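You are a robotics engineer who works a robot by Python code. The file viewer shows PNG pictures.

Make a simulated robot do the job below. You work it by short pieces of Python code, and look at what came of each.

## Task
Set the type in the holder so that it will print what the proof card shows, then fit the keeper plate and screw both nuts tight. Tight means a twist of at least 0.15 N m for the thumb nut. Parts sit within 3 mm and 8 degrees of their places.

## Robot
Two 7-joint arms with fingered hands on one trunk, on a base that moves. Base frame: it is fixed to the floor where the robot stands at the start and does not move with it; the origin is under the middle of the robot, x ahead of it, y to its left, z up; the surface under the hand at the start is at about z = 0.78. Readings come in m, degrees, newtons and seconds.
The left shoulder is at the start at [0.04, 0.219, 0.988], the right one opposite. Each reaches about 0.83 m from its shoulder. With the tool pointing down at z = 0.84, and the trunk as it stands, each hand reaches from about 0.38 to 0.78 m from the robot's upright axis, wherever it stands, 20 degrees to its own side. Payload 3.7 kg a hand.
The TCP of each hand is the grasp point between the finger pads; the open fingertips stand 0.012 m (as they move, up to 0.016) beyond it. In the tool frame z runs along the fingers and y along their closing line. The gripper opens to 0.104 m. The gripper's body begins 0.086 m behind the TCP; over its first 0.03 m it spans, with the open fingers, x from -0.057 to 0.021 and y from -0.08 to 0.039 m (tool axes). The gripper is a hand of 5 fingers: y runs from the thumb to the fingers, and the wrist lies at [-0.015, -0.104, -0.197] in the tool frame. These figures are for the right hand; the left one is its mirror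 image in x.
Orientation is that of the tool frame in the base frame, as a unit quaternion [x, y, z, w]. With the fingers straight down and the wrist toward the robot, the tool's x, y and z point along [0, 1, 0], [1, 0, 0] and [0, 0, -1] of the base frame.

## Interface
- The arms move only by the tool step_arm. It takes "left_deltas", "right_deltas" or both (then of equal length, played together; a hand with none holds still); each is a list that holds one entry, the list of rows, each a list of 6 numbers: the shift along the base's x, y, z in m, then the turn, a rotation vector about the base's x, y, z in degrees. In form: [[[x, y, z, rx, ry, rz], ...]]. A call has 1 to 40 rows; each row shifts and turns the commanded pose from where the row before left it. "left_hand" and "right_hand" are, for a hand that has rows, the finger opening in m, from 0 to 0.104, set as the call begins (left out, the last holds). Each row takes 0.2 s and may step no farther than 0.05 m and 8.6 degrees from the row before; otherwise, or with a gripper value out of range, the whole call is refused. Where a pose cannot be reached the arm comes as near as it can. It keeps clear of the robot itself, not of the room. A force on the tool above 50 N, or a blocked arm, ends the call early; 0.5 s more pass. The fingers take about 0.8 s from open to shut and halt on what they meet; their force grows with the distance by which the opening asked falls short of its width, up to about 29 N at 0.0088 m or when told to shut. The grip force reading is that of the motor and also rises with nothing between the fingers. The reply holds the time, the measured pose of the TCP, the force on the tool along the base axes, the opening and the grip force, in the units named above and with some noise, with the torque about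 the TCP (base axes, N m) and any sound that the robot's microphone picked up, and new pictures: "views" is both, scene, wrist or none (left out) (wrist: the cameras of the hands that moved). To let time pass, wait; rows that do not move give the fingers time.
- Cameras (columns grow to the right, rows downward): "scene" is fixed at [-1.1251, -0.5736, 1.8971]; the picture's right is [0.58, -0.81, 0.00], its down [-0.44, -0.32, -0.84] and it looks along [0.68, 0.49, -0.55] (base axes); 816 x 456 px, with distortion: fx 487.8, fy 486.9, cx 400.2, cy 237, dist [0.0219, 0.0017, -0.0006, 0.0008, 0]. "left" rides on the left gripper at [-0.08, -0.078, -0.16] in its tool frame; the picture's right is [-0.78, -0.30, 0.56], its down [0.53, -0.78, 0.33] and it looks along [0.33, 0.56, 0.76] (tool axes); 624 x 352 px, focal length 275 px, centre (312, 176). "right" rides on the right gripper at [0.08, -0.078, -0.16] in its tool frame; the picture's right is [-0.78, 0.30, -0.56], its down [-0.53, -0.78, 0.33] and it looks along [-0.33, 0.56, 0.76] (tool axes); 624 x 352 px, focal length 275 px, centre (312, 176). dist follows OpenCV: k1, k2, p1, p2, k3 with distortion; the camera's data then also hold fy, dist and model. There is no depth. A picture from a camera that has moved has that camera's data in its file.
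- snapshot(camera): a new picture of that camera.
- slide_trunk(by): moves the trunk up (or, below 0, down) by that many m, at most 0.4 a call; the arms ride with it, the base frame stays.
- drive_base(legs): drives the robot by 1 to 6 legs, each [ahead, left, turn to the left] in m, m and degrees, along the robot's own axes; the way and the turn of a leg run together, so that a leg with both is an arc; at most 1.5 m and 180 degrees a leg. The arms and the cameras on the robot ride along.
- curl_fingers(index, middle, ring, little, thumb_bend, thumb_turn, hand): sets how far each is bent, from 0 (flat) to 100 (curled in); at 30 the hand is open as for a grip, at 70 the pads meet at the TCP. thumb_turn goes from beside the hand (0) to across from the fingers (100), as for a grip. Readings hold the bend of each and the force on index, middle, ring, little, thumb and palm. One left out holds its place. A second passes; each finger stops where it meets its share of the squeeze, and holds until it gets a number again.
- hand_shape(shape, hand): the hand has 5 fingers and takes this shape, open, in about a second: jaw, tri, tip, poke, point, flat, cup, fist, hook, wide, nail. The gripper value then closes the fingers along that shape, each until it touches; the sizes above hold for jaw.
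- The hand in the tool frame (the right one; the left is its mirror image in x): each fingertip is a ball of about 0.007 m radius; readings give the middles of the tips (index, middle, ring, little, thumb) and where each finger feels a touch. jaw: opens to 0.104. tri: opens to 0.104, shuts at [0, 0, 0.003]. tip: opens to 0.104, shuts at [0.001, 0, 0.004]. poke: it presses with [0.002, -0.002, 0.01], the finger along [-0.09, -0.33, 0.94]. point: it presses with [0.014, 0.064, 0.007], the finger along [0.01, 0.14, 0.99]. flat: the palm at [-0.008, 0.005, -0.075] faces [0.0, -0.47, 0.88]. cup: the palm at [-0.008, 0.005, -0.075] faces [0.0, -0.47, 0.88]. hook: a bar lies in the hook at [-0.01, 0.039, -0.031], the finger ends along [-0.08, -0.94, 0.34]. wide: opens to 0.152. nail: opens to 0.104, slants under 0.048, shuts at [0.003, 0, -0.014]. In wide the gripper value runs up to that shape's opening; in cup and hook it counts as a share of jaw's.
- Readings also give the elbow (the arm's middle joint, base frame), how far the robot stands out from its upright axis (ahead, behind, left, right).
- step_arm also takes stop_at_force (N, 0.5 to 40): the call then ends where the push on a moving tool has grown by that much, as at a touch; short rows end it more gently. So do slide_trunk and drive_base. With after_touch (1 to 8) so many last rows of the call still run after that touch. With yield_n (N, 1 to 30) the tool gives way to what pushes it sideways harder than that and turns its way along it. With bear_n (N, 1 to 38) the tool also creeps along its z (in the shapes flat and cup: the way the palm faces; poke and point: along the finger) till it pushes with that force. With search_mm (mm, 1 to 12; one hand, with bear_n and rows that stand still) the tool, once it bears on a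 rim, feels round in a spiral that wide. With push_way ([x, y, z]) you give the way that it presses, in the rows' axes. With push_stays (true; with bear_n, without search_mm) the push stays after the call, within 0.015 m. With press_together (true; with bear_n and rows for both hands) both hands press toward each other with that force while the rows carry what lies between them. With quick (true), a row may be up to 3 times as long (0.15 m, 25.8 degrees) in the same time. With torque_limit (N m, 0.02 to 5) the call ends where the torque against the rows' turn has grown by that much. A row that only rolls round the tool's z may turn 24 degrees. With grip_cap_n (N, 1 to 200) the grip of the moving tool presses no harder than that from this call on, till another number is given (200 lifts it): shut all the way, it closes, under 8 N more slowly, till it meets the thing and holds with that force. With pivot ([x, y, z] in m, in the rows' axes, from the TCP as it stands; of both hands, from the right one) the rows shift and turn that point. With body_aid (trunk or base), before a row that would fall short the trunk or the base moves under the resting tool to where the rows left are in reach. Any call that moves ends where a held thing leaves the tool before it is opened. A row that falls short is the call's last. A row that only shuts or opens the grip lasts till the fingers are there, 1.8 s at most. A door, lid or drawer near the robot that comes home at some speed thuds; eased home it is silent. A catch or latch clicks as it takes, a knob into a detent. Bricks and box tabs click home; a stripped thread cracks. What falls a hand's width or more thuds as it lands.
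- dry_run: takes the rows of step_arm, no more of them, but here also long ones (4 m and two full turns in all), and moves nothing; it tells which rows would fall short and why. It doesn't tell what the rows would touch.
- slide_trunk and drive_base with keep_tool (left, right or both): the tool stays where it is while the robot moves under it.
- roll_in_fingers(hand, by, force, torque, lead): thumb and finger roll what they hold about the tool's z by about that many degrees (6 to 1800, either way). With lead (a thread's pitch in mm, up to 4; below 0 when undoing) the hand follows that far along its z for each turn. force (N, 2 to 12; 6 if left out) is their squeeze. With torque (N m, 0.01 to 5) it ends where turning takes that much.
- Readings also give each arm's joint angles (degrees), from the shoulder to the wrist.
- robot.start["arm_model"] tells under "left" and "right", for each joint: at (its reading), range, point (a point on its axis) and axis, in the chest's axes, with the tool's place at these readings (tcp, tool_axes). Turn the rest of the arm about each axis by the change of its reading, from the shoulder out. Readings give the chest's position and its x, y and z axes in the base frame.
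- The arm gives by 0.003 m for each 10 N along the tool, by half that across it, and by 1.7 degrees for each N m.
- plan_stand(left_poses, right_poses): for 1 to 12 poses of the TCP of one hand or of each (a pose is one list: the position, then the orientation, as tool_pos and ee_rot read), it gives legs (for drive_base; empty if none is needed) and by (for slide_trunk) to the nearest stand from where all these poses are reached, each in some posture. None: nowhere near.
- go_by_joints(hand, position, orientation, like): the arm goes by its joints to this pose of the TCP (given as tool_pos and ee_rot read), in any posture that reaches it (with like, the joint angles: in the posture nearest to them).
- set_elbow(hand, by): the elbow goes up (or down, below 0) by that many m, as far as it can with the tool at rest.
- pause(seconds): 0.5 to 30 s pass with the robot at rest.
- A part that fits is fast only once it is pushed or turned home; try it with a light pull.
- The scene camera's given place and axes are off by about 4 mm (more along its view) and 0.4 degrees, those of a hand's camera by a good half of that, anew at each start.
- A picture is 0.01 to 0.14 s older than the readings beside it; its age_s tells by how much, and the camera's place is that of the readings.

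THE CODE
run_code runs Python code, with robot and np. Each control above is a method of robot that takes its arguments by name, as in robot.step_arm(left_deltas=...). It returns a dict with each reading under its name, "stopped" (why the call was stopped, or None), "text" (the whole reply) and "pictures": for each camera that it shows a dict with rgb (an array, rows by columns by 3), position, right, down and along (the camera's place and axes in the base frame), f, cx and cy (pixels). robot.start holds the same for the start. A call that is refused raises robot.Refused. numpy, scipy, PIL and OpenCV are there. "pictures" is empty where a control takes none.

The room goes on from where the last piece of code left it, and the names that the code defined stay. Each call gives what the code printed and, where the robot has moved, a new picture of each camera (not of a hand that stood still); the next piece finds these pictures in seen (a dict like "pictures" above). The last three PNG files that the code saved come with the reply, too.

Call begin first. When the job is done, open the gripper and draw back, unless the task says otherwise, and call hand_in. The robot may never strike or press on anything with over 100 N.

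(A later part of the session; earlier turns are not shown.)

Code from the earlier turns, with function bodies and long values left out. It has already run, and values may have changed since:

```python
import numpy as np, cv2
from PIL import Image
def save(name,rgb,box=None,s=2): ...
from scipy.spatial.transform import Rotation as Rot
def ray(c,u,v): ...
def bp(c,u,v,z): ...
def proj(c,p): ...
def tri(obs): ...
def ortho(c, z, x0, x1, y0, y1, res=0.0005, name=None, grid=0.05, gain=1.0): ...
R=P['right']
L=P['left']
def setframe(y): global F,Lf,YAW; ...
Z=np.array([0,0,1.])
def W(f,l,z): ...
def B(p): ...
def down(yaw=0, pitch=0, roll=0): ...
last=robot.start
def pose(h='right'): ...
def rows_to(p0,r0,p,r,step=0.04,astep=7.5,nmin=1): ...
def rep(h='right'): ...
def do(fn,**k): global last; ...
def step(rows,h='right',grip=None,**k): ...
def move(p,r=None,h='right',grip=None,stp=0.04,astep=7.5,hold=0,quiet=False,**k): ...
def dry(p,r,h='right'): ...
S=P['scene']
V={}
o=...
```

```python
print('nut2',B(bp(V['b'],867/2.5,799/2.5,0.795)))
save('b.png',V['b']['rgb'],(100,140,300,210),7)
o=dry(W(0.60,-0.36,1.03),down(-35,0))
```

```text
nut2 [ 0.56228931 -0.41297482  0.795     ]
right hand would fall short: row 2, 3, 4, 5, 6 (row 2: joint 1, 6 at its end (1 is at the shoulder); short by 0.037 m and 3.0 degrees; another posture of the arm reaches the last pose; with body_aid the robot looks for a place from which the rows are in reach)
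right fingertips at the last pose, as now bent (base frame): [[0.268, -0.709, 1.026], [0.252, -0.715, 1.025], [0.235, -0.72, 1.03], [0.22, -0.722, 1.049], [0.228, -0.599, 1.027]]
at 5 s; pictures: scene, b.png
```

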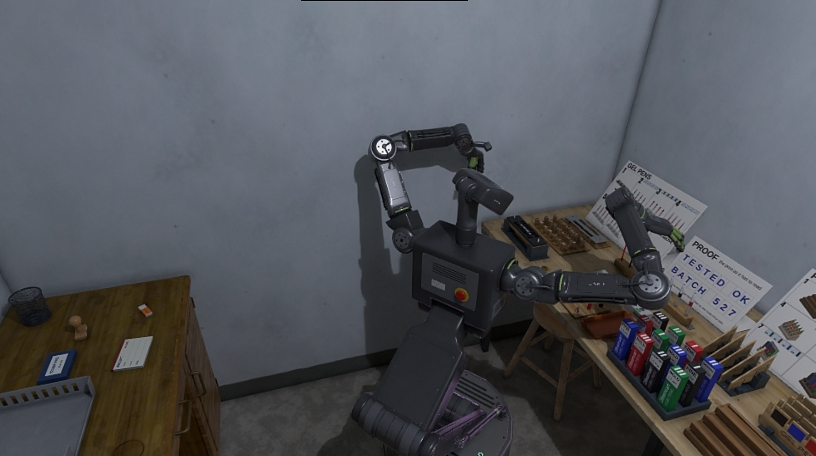

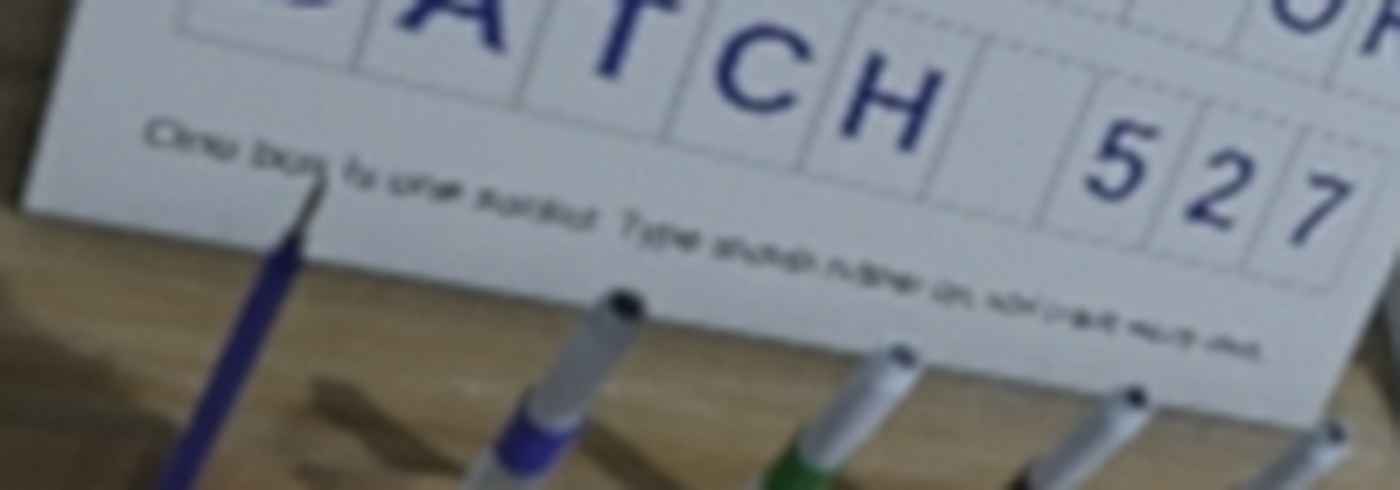

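```python
AM=robot.start['arm_model']
def fk(h,q,chest=None):
    m=AM[h];Rm=np.eye(3);t=np.zeros(3);pts=[]
    for i in range(7):
        a=np.array(m['axis'][i]);p=np.array(m['point'][i])
        pts.append(Rm@p+t)
        Ri=Rot.from_rotvec(a/np.linalg.norm(a)*np.radians(q[i]-m['at'][i])).as_matrix()
        t=t+Rm@(p-Ri@p);Rm=Rm@Ri
    cp=np.array(last['chest position']);ca=np.array(last['chest axes']).T
    tcp=cp+ca@(Rm@np.array(m['tcp'])+t);Rt=ca@Rm@np.array(m['tool_axes']).T
    return tcp,Rt,[cp+ca@x for x in pts]
print(fk('right',last['right_joint angles'])[:2],pose(), last['right_joint angles'])
pl,rl=pose('left')
o=dry(np.array([0.36,0.21,1.08]),rl,'left')
if 'every row' in o['text']:
    move(np.array([0.41,0.208,1.07]),rl,'left')
    print(last['left_joint angles'])
```

```text
(array([ 0.3795528 , -0.48649075,  1.03281458]), array([[ 0.89155879,  0.43734086,  0.11739596],
       [ 0.45290366, -0.86193931, -0.22808354],
       [ 0.00141146,  0.2565191 , -0.96654266]])) (array([ 0.382 , -0.4869,  1.0319]), Rotation.from_matrix(array([[ 0.89238153,  0.43566889,  0.11767679],
                            [ 0.45127787, -0.8625802 , -0.22869999],
                            [ 0.0018682 ,  0.25719258, -0.96635836]]))) [156.5, 74.9, -121.6, 115.2, -118.1, 115.2, -100.4]
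every row is in reach
left fingertips at the last pose, as now bent (base frame): [[0.418, 0.205, 1.077], [0.419, 0.222, 1.076], [0.42, 0.239, 1.08], [0.417, 0.254, 1.099], [0.301, 0.211, 1.078]]
t=5.6 left B [0.1951 0.4158 1.0692] F [-0.2 -0.1 -0.2] w 0.1036 g 0.0 elbowB [-0.184  0.4    1.216] stop: None
[-12.4, 135.4, 48.8, 110.0, 113.5, -72.2, 51.4]
at 6 s; pictures: scene, left
```

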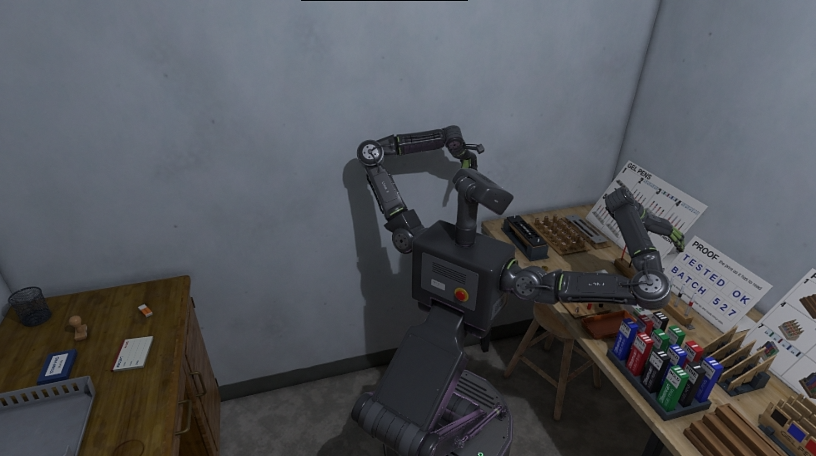

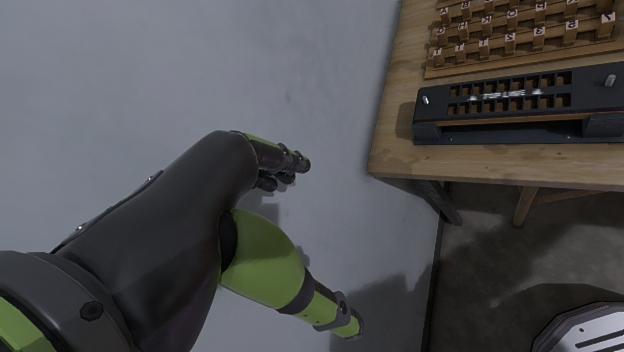

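```python
move(W(0.50,0.08,1.0),down())
o=do(robot.hand_shape,shape='tip',hand='right'); print(last['right_fingertips'],last['right_gripper_width'])
o=move(W(0.47,0.20,0.94),down(),grip=0.03,hold=2,views='wrist'); V['c']=o['pictures']['right']
print(last['right_fingertips'],last['right_joint angles'])
save('a.png',V['c']['rgb'],None,2.5)
o=move(W(0.58,0.20,0.94),down(),hold=2,views='wrist'); V['d']=o['pictures']['right']
save('b.png',V['d']['rgb'],None,2.5)
print(last['right_joint angles'])
```

```text
t=8.1 right B [0.4997 0.0786 1.0032] F [-0.1  1.1 -0.5] w 0.1035 g 0.0 elbowB [ 0.42  -0.225  1.164] stop: None
[[-0.0001, 0.0584, 0.003], [-0.0091, -0.0045, -0.0417], [-0.0249, -0.007, -0.0515], [-0.0364, -0.0089, -0.0554], [-0.0005, -0.0586, 0.0021]] 0.0988
t=10.7 right B [0.4701 0.1994 0.935 ] F [-0.3  0.4  0.2] w 0.0262 g 0.1 elbowB [ 0.426 -0.099  1.168] stop: None
[[0.0001, 0.0204, 0.0026], [-0.0099, -0.0042, -0.0469], [-0.0258, -0.0069, -0.0563], [-0.0361, -0.0076, -0.062], [-0.0001, -0.0218, 0.0032]] [129.1, 26.1, -111.7, 102.5, -91.7, 92.2, -72.8]
t=11.9 right B [0.5797 0.2018 0.939 ] F [-0.4  0.6  0. ] w 0.0284 g 0.1 elbowB [ 0.437 -0.109  1.145] stop: None
[124.7, 28.8, -115.2, 84.8, -96.5, 85.2, -90.6]
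at 12 s; pictures: scene, right, a.png, b.png
```

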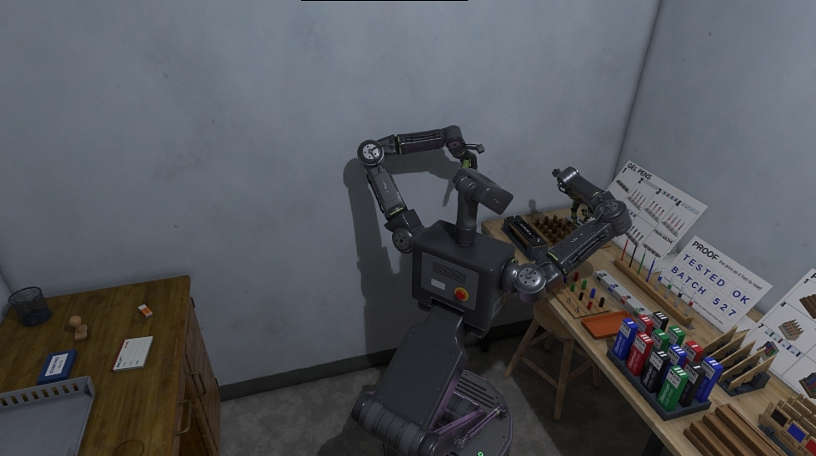

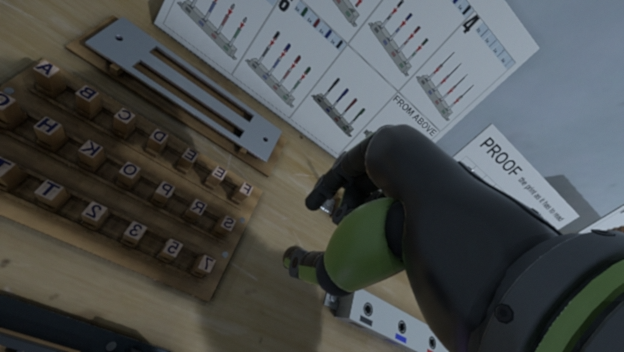

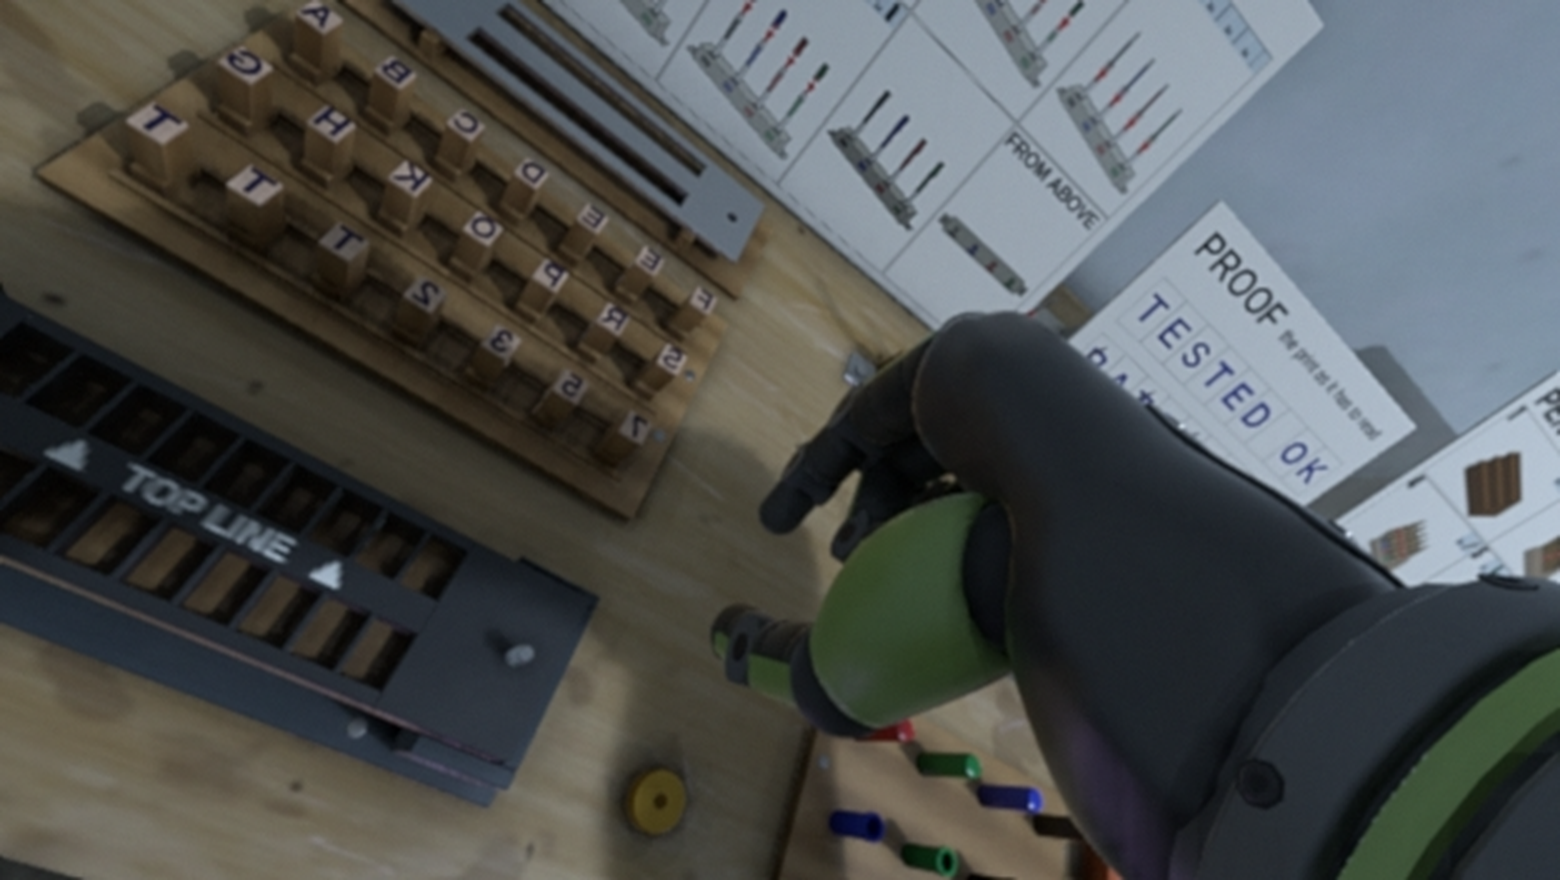

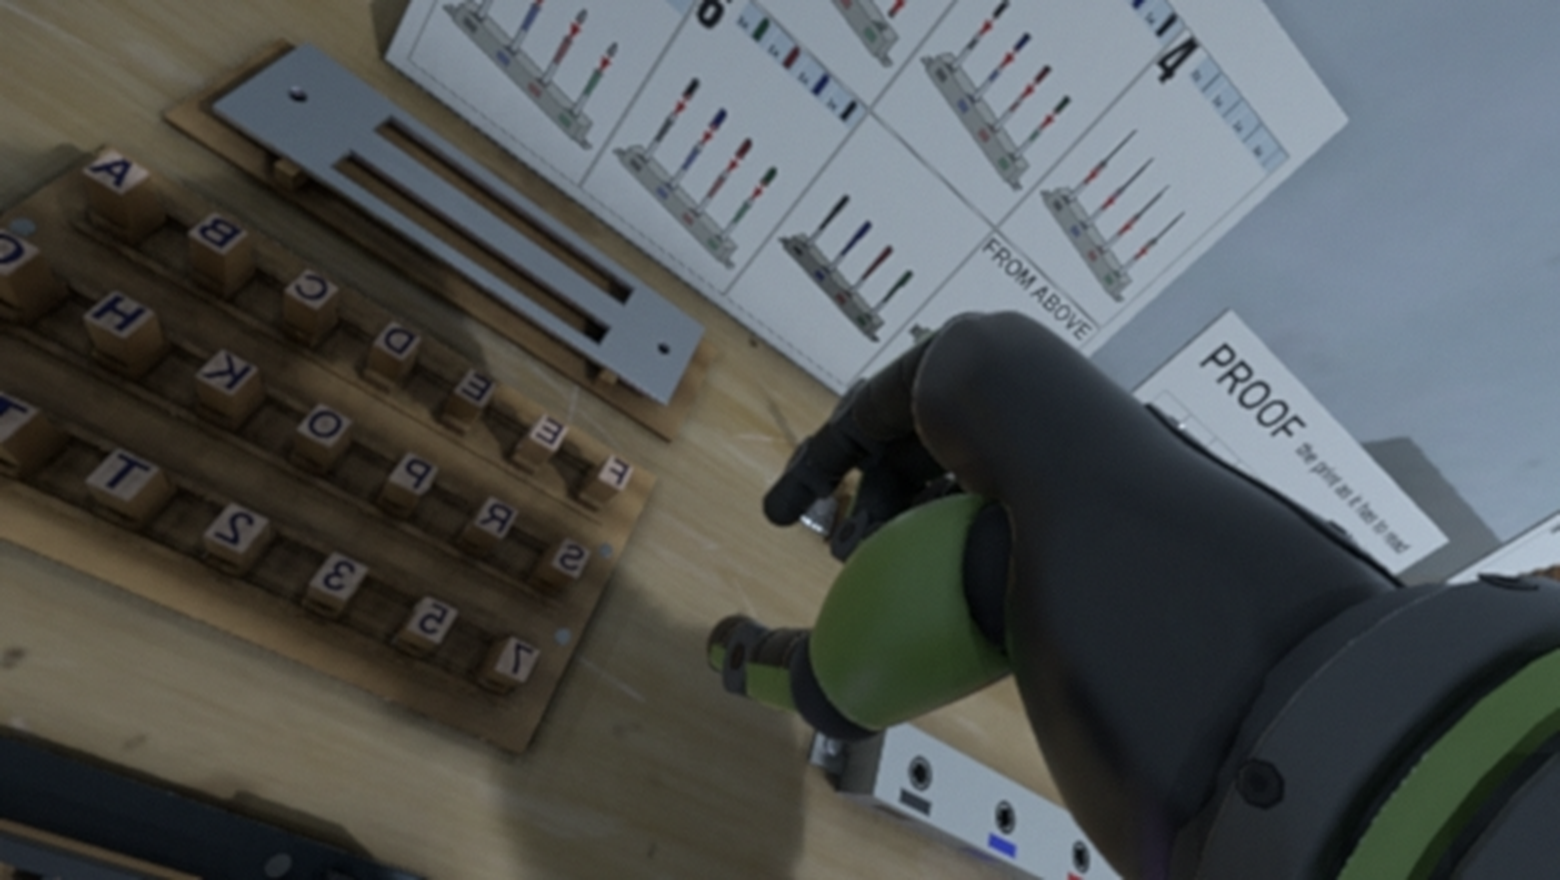

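```python
def settle(p,r,h='right',tol=0.0004,n=3,**k):
    for i in range(n):
        p0,r0=pose(h)
        if np.linalg.norm(p-p0)<tol and (r*r0.inv()).magnitude()<np.radians(0.3): break
        move(p,r,h,quiet=True,hold=1,**k)
def look(name=None,h='right'):
    o=step([[0]*6]*2,h,views='wrist'); c=dict(o['pictures'][h]); c['tp'],c['tr']=pose(h); c['tips']=np.array(last[h+'_fingertips'])
    if name: V[name]=c
    return c
look('d')
for nm,p,r in [('e',W(0.60,0.30,0.92),down()),('f',W(0.48,0.30,0.92),down()),('g',W(0.52,0.34,0.93),down(35)),('h',W(0.46,0.24,0.93),down(-35)),('i',W(0.57,0.26,0.92),down(-30))]:
    o=dry(p,r)
    if 'every row' in o['text']:
        move(p,r); look(nm); print(last['right_joint angles'])
def mosaic(names,fn,s=1.25):
    ims=[cv2.resize(V[n]['rgb'],None,fx=s,fy=s,interpolation=cv2.INTER_CUBIC) for n in names]
    if len(ims)%2: ims.append(ims[0]*0)
    Image.fromarray(np.vstack([np.hstack(ims[i:i+2]) for i in range(0,len(ims),2)])).save(fn)
mosaic([n for n in 'efghi' if n in V],'a.png')
```

```text
every row is in reach
right fingertips at the last pose, as now bent (base frame): [[0.673, -0.15, 0.919], [0.647, -0.142, 0.97], [0.635, -0.152, 0.977], [0.628, -0.16, 0.984], [0.638, -0.123, 0.92]]
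t=14.0 right B [0.6002 0.298  0.92  ] F [ 0.2 -0.5 -0.8] w 0.0284 g 0.1 elbowB [ 0.422 -0.006  1.116] stop: None
[115.2, 11.5, -113.6, 57.3, -96.1, 82.1, -98.9]
every row is in reach
right fingertips at the last pose, as now bent (base frame): [[0.58, -0.073, 0.917], [0.555, -0.064, 0.968], [0.543, -0.075, 0.976], [0.535, -0.083, 0.983], [0.546, -0.045, 0.918]]
t=15.6 right B [0.4795 0.3006 0.9235] F [-0.5 -0.2  0.2] w 0.0284 g 0.0 elbowB [ 0.403 -0.009  1.147] stop: None
[121.0, 9.9, -110.9, 78.8, -93.7, 90.2, -78.4]
every row is in reach
right fingertips at the last pose, as now bent (base frame): [[0.64, -0.054, 0.924], [0.615, -0.062, 0.975], [0.611, -0.078, 0.983], [0.609, -0.089, 0.99], [0.596, -0.052, 0.925]]
t=18.3 right B [0.5203 0.3416 0.9284] F [ 0.   0.3 -0.1] w 0.0284 g 0.2 elbowB [ 0.428 -0.025  1.122] stop: None
[116.2, 15.3, -106.9, 71.9, -95.5, 70.0, -117.8]
every row is in reach
right fingertips at the last pose, as now bent (base frame): [[0.515, -0.116, 0.926], [0.499, -0.095, 0.977], [0.483, -0.097, 0.985], [0.472, -0.099, 0.992], [0.503, -0.074, 0.927]]
t=21.7 right B [0.4596 0.2402 0.9321] F [ 0.5 -0.2 -0.5] w 0.0284 g 0.1 elbowB [ 0.395 -0.005  1.159] stop: None
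[124.3, 8.3, -113.2, 78.7, -80.3, 107.4, -48.7]
every row is in reach
right fingertips at the last pose, as now bent (base frame): [[0.616, -0.169, 0.914], [0.598, -0.149, 0.965], [0.582, -0.152, 0.973], [0.571, -0.155, 0.98], [0.599, -0.128, 0.915]]
t=23.3 right B [0.5689 0.2577 0.9163] F [-0.8  0.2  0.5] w 0.0284 g 0.1 elbowB [0.409 0.011 1.122] stop: None
[117.0, 8.0, -117.3, 58.5, -90.0, 99.3, -70.5]
at 24 s; pictures: scene, right, a.png
```

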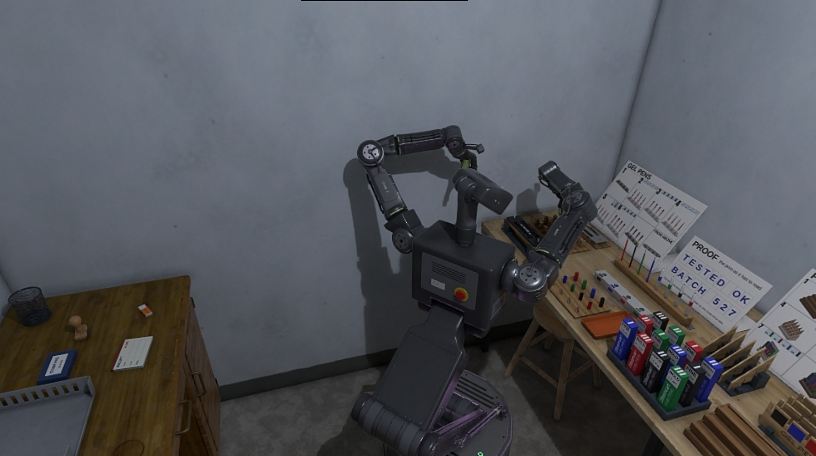

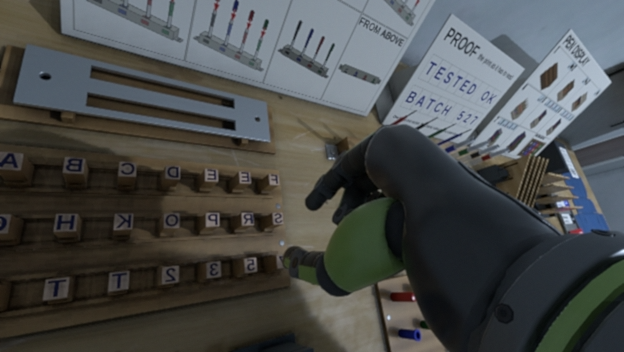

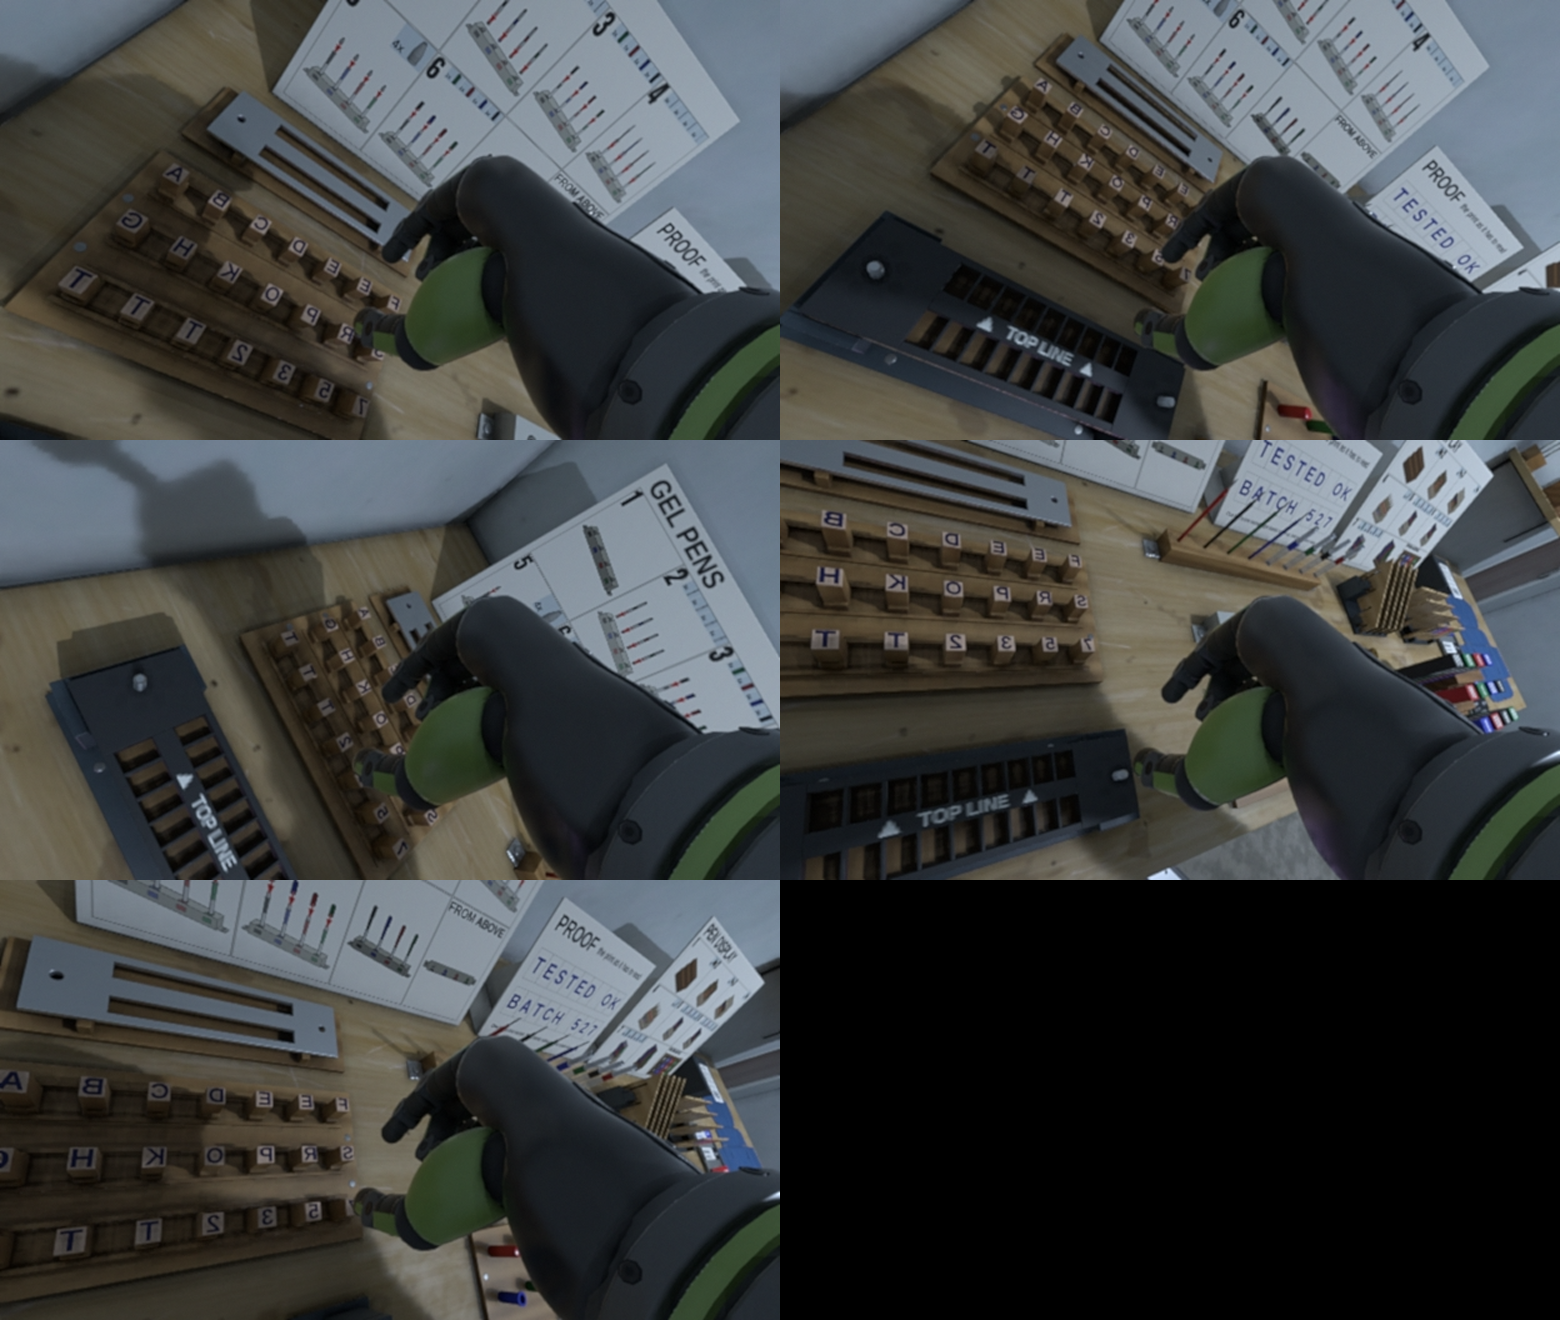

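```python
def orthoB(c,z,f0,f1,l0,l1,res=0.00025,name=None,grid=0.02,gain=1.0):
    fs=f1-res*np.arange(int(round((f1-f0)/res)));ls=l1-res*np.arange(int(round((l1-l0)/res)))
    X,Y=np.meshgrid(fs,ls,indexing='ij')
    Pp=X[...,None]*F+Y[...,None]*Lf+z*Z
    uv=proj(c,Pp).astype(np.float32)
    im=cv2.remap(c['rgb'],uv[...,0],uv[...,1],cv2.INTER_CUBIC)
    im=np.clip(im.astype(float)*gain,0,255).astype(np.uint8)
    if grid:
        for x in np.arange(np.ceil(f0/grid)*grid,f1,grid):
            r=int(round((f1-x)/res)); cv2.putText(im,'%.3f'%x,(2,r+4),0,0.4,(255,255,0),1)
            for y in np.arange(np.ceil(l0/grid)*grid,l1,grid):
                cc=int(round((l1-y)/res)); cv2.drawMarker(im,(cc,r),(0,255,255),cv2.MARKER_CROSS,5,1)
        for y in np.arange(np.ceil(l0/grid)*grid,l1,grid):
            cc=int(round((l1-y)/res)); cv2.putText(im,'%.3f'%y,(cc-20,12),0,0.4,(255,255,0),1)
    if name: Image.fromarray(im).save(name)
    return im
a=[orthoB(V[n],0.818,0.52,0.69,0.19,0.47,0.0004,gain=1.7) for n in 'cdefhi']
Image.fromarray(np.vstack([np.hstack(a[i:i+2]) for i in (0,2,4)])).save('a.png')
a=[orthoB(V[n],0.843,0.38,0.50,0.19,0.47,0.0004,gain=2.2) for n in 'cfgh']
Image.fromarray(np.vstack([np.hstack(a[i:i+2]) for i in (0,2)])).save('b.png')
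for n in 'defghi':
    c=V[n]; print(n,np.round(c['tr'].inv().apply(c['position']-c['tp']),4),np.round(c['tr'].inv().apply(c['along']),4),np.round(c['tr'].inv().apply(c['right']),4))
```

```text
d [ 0.0798 -0.0769 -0.1603] [-0.3343  0.5574  0.76  ] [-0.7753  0.2958 -0.5581]
e [ 0.0799 -0.0774 -0.1609] [-0.335   0.557   0.7599] [-0.7769  0.2931 -0.5573]
f [ 0.0799 -0.078  -0.1595] [-0.3358  0.5536  0.7621] [-0.7768  0.2949 -0.5564]
g [ 0.0786 -0.077  -0.1611] [-0.3339  0.5555  0.7617] [-0.7763  0.2966 -0.5564]
h [ 0.0792 -0.0779 -0.16  ] [-0.335   0.5549  0.7615] [-0.7753  0.2969 -0.5574]
i [ 0.0811 -0.0763 -0.162 ] [-0.3361  0.5555  0.7605] [-0.7762  0.2939 -0.5577]
at 24 s; pictures: a.png, b.png
```

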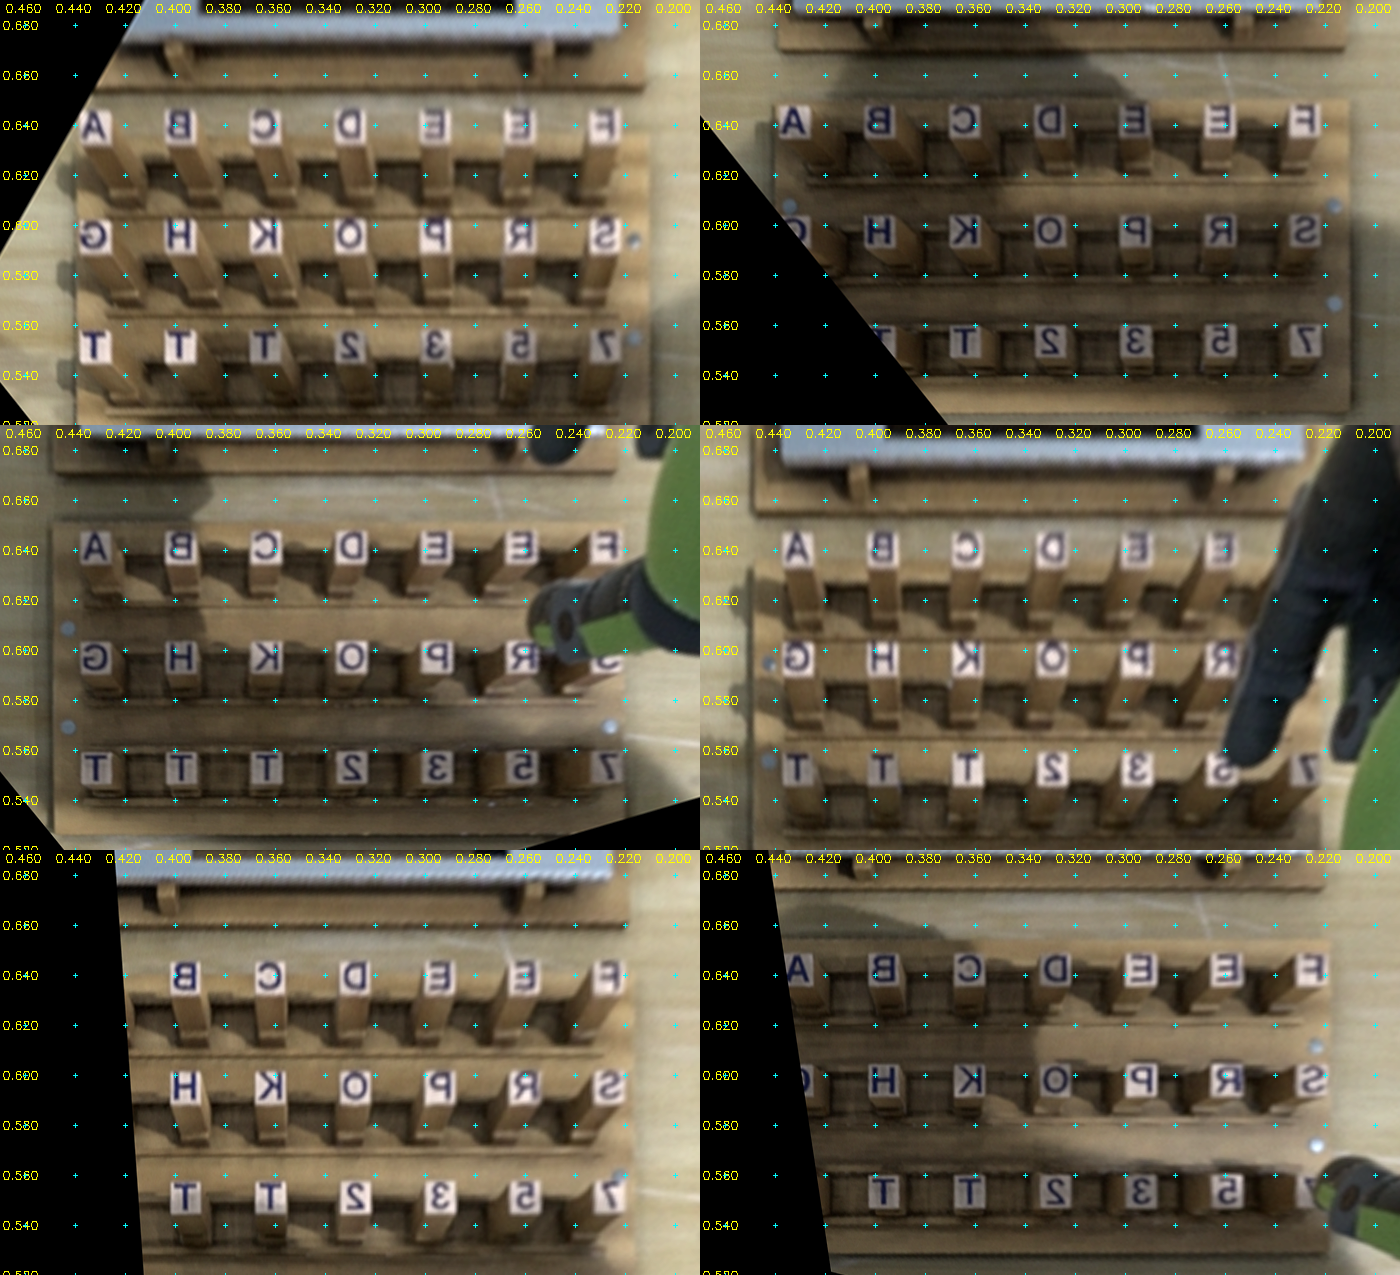

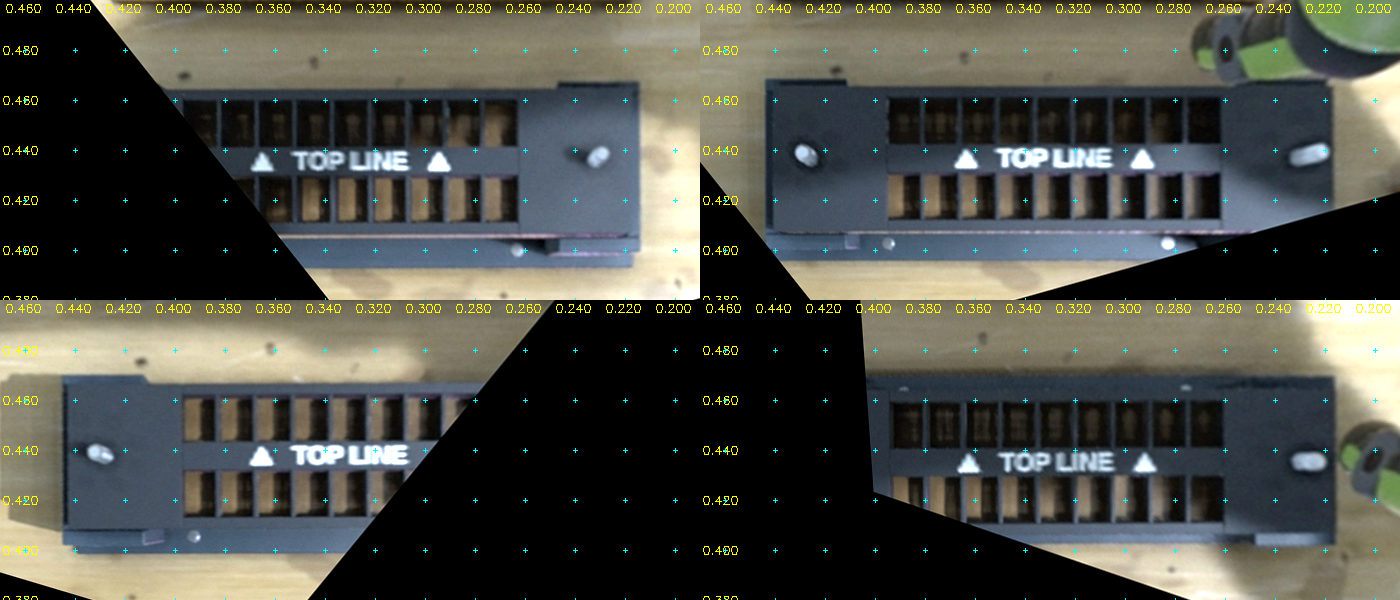

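```python
for i in range(6):
    o=step([[0]*6],views='wrist'); c=o['pictures']['right']; p,r=pose()
    q=last['right_joint angles']
    print(np.round(B(p),4),np.round(B(c['position']),4),np.round(r.inv().apply(c['position']-p),4),np.round(last['right_ee_rot'],4),np.round(c['along'],4),np.round(B(fk('right',q)[0]),4),last['chest position'])
print(type(last['right_tool_pos']),last['right_tool_pos'])
o=robot.snapshot(camera='right'); print(o.keys(), o['text'])
```

```text
[0.5684 0.2579 0.9167] [0.5431 0.3658 1.0791] [ 0.081  -0.0763 -0.1621] [ 0.982  0.188  0.001 -0.001] [-0.1058 -0.6384 -0.7624] [0.5677 0.2578 0.9173] [0.001, 0.0012, 0.9863]
[0.5679 0.2586 0.917 ] [0.5431 0.3661 1.0789] [ 0.0809 -0.0756 -0.1616] [ 0.982  0.188  0.001 -0.001] [-0.1061 -0.6384 -0.7624] [0.5677 0.2577 0.9173] [0.001, 0.0012, 0.9863]
[0.5678 0.2587 0.9169] [0.5431 0.3661 1.0788] [ 0.0809 -0.0756 -0.1616] [ 0.982  0.188  0.001 -0.001] [-0.1061 -0.6385 -0.7623] [0.5677 0.2578 0.9173] [0.001, 0.0012, 0.9863]
[0.5678 0.2587 0.9169] [0.543  0.3661 1.0788] [ 0.0808 -0.0757 -0.1616] [ 0.982  0.188  0.001 -0.001] [-0.106  -0.6385 -0.7623] [0.5677 0.2578 0.9173] [0.001, 0.0012, 0.9863]
[0.5678 0.2587 0.9169] [0.543  0.3661 1.0788] [ 0.0808 -0.0757 -0.1616] [ 0.982  0.188  0.001 -0.001] [-0.106  -0.6385 -0.7623] [0.5677 0.2578 0.9173] [0.001, 0.0012, 0.9863]
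[0.5678 0.2587 0.9169] [0.543  0.3661 1.0789] [ 0.0808 -0.0757 -0.1617] [ 0.982  0.188  0.001 -0.001] [-0.1059 -0.6385 -0.7623] [0.5677 0.2578 0.9173] [0.001, 0.0012, 0.9863]
<class 'list'> [0.6062, -0.1479, 0.9169]
dict_keys(['stopped', 'text', 'taken', 'pictures']) taken
at 26 s; pictures: scene
```

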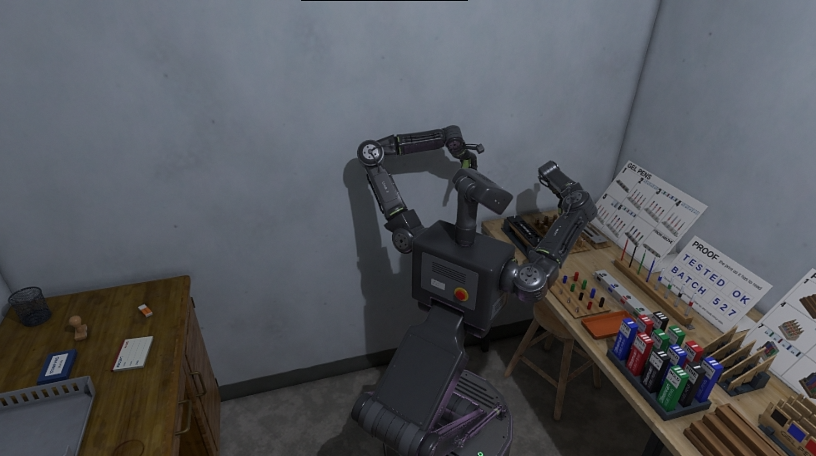

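```python
from scipy.optimize import least_squares
names_case=['ABCDEeF','GHKOPRS','Ttu2357']
feat={}
for i,row in enumerate(names_case):
    for j,ch in enumerate(row):
        feat[ch]=np.array([0.641-0.044*i,0.4315-0.034*j,0.818])
feat['triL']=np.array([0.4365,0.364,0.843]);feat['triR']=np.array([0.4365,0.2935,0.843]);feat['txt1']=np.array([0.4365,0.342,0.843]);feat['txt2']=np.array([0.4365,0.316,0.843])
def patch(c,p,half,res=0.0002):
    im=orthoB(c,p[2],p[0]-half,p[0]+half,p[1]-half,p[1]+half,res,grid=0)
    return im.astype(np.float32).mean(2)
def match(cref,c,p,half=0.007,srch=0.005,res=0.0002):
    T=patch(cref,p,half,res);I=patch(c,p,half+srch,res)
    m=cv2.matchTemplate(I,T,cv2.TM_CCOEFF_NORMED);_,mx,_,(x,y)=cv2.minMaxLoc(m)
    n=m.shape[0]
    if not(0<x<n-1 and 0<y<n-1): return None,0
    dx=(m[y,x-1]-m[y,x+1])/(2*(m[y,x-1]-2*m[y,x]+m[y,x+1]));dy=(m[y-1,x]-m[y+1,x])/(2*(m[y-1,x]-2*m[y,x]+m[y+1,x]))
    q=p+np.array([-(y+dy-(n-1)/2)*res,-(x+dx-(n-1)/2)*res,0]); return q,mx
def vis(c,p,m=12):
    u,v=proj(c,W(*p)); return m<u<280 and m<v<352-m
obs=[]
for k,p in feat.items():
    order='fcgh' if len(k)>1 else 'edihcf'
    ref=[n for n in order if vis(V[n],p)][0]
    for n in 'cdefghi':
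        if not vis(V[n],p): continue
        q,s=(p,1) if n==ref else match(V[ref],V[n],p)
        if s>0.75: obs.append((k,n,proj(V[n],W(*q))))
print(len(obs))
def camfix(c,x):
    M=np.array([c['right'],c['down'],c['along']]).T
    M2=M@Rot.from_rotvec(x[3:6]).as_matrix()
    d=dict(c); d['position']=c['position']+M@x[:3]; d['right'],d['down'],d['along']=M2.T
    if len(x)>6: d['f']=c['f']*(1+x[6])
    return d
def camtcp(c):
    if 'tp' not in c: return c
    d=dict(c); d['position']=c['tp']+c['tr'].apply([0.0797,-0.0773,-0.1606]); return d
keys=list(feat)
def run_ba(VV,obs,nx=6):
    def res(x):
        C={n:camfix(VV[n],x[:nx]) for n in set(o[1] for o in obs)}
        X=x[nx:].reshape(-1,3)
        r=[proj(C[n],W(*X[keys.index(k)]))-uv for k,n,uv in obs]
        return np.r_[np.ravel(r),x[:3]/0.003*0.3,x[3:6]/0.005*0.3]
    x0=np.r_[np.zeros(nx),np.ravel([feat[k] for k in keys])]
    s=least_squares(res,x0,loss='soft_l1',f_scale=0.5,x_scale=0.001)
    return s
for VV in (V,{n:camtcp(V[n]) for n in V}):
    s=run_ba(VV,obs); r=s.fun[:-6].reshape(-1,2)
    print('rms',r.std(),np.round(s.x[:3]*1000,2),np.round(np.degrees(s.x[3:6]),3))
    for n in 'cdefghi':
        rr=r[[o[1]==n for o in obs]]; print(n,len(rr),np.round(rr.mean(0),2),np.round(rr.std(0),2))
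    print(np.round(s.x[6:].reshape(-1,3)[[0,3,6,14,17,20,21,22]],4))
```

```text
113
rms 0.6740767582044259 [-0.92  6.14 -5.88] [0.923 0.356 0.539]
c 19 [ 0.75 -0.11] [0.42 0.56]
d 18 [0.04 0.54] [0.24 0.19]
e 17 [ 0.14 -0.39] [0.23 0.22]
f 14 [-0.3  -0.41] [0.19 0.15]
g 8 [-1.62  0.02] [1.1  0.12]
h 22 [-0.12 -0.46] [0.25 0.5 ]
i 15 [-0.08  1.19] [0.29 0.32]
[[0.6367 0.4315 0.8254]
 [0.6372 0.3306 0.8241]
 [0.6371 0.2281 0.8244]
 [0.549  0.4313 0.8254]
 [0.5498 0.3306 0.8224]
 [0.5498 0.2279 0.8203]
 [0.432  0.3652 0.8503]
 [0.4321 0.2955 0.8475]]
rms 0.4587714051327787 [ 2.35  1.27 -9.99] [0.287 0.387 0.375]
c 19 [ 0.55 -0.67] [0.22 0.51]
d 18 [-0.2   0.55] [0.16 0.15]
e 17 [ 0.2  -0.01] [0.19 0.12]
f 14 [-0.93 -0.02] [0.23 0.16]
g 8 [0.03 0.05] [0.19 0.07]
h 22 [0.06 0.21] [0.22 0.27]
i 15 [-0.11 -0.26] [0.12 0.1 ]
[[0.6366 0.4303 0.8315]
 [0.6366 0.3298 0.8296]
 [0.6351 0.2282 0.8314]
 [0.5496 0.4313 0.8297]
 [0.5493 0.3302 0.8287]
 [0.5493 0.2274 0.8264]
 [0.4328 0.3653 0.8565]
 [0.4326 0.2955 0.8541]]
at 26 s; pictures: none, as the robot has not moved
```

```python
for uv in [(446,240),(435,348)]: print('floor line left cam',B(bp(L,*uv,0)))
for uv in [(441,240),(430,348)]: print('skirting top left cam',B(bp(L,*uv,0.08)))
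for uv in [(222,398),(350,375)]: print('floor line scene',B(bp(S,*uv,0)))
for uv in [(222,386),(350,364)]: print('skirt top scene',B(bp(S,*uv,0.08)))
for uv in [(10,146/1.25),(440/1.25,84/1.25)]: print('table edge g',B(bp(V['g'],*uv,0.78)))
save('a.png',np.clip(V['g']['rgb']*1.5,0,255).astype(np.uint8),None,2.5)
save('b.png',np.clip(seen['scene']['rgb']*1.5,0,255).astype(np.uint8),(480,130,660,300),7)
save('c.png',np.clip(L['rgb']*1.5,0,255).astype(np.uint8),(340,120,500,352),5)
```

```text
floor line left cam [0.37059742 0.56496453 0.        ]
floor line left cam [-0.02110821  0.55274357  0.        ]
skirting top left cam [0.35764058 0.56686556 0.08      ]
skirting top left cam [-0.01107198  0.55384032  0.08      ]
floor line scene [-0.9170858   0.54020144  0.        ]
floor line scene [-0.30937847  0.50869046  0.        ]
skirt top scene [-0.90179653  0.53988418  0.08      ]
skirt top scene [-0.30528448  0.5062645   0.08      ]
table edge g [0.40485808 0.53918708 0.78      ]
table edge g [0.90905256 0.5434718  0.78      ]
at 26 s; pictures: a.png, b.png, c.png
```

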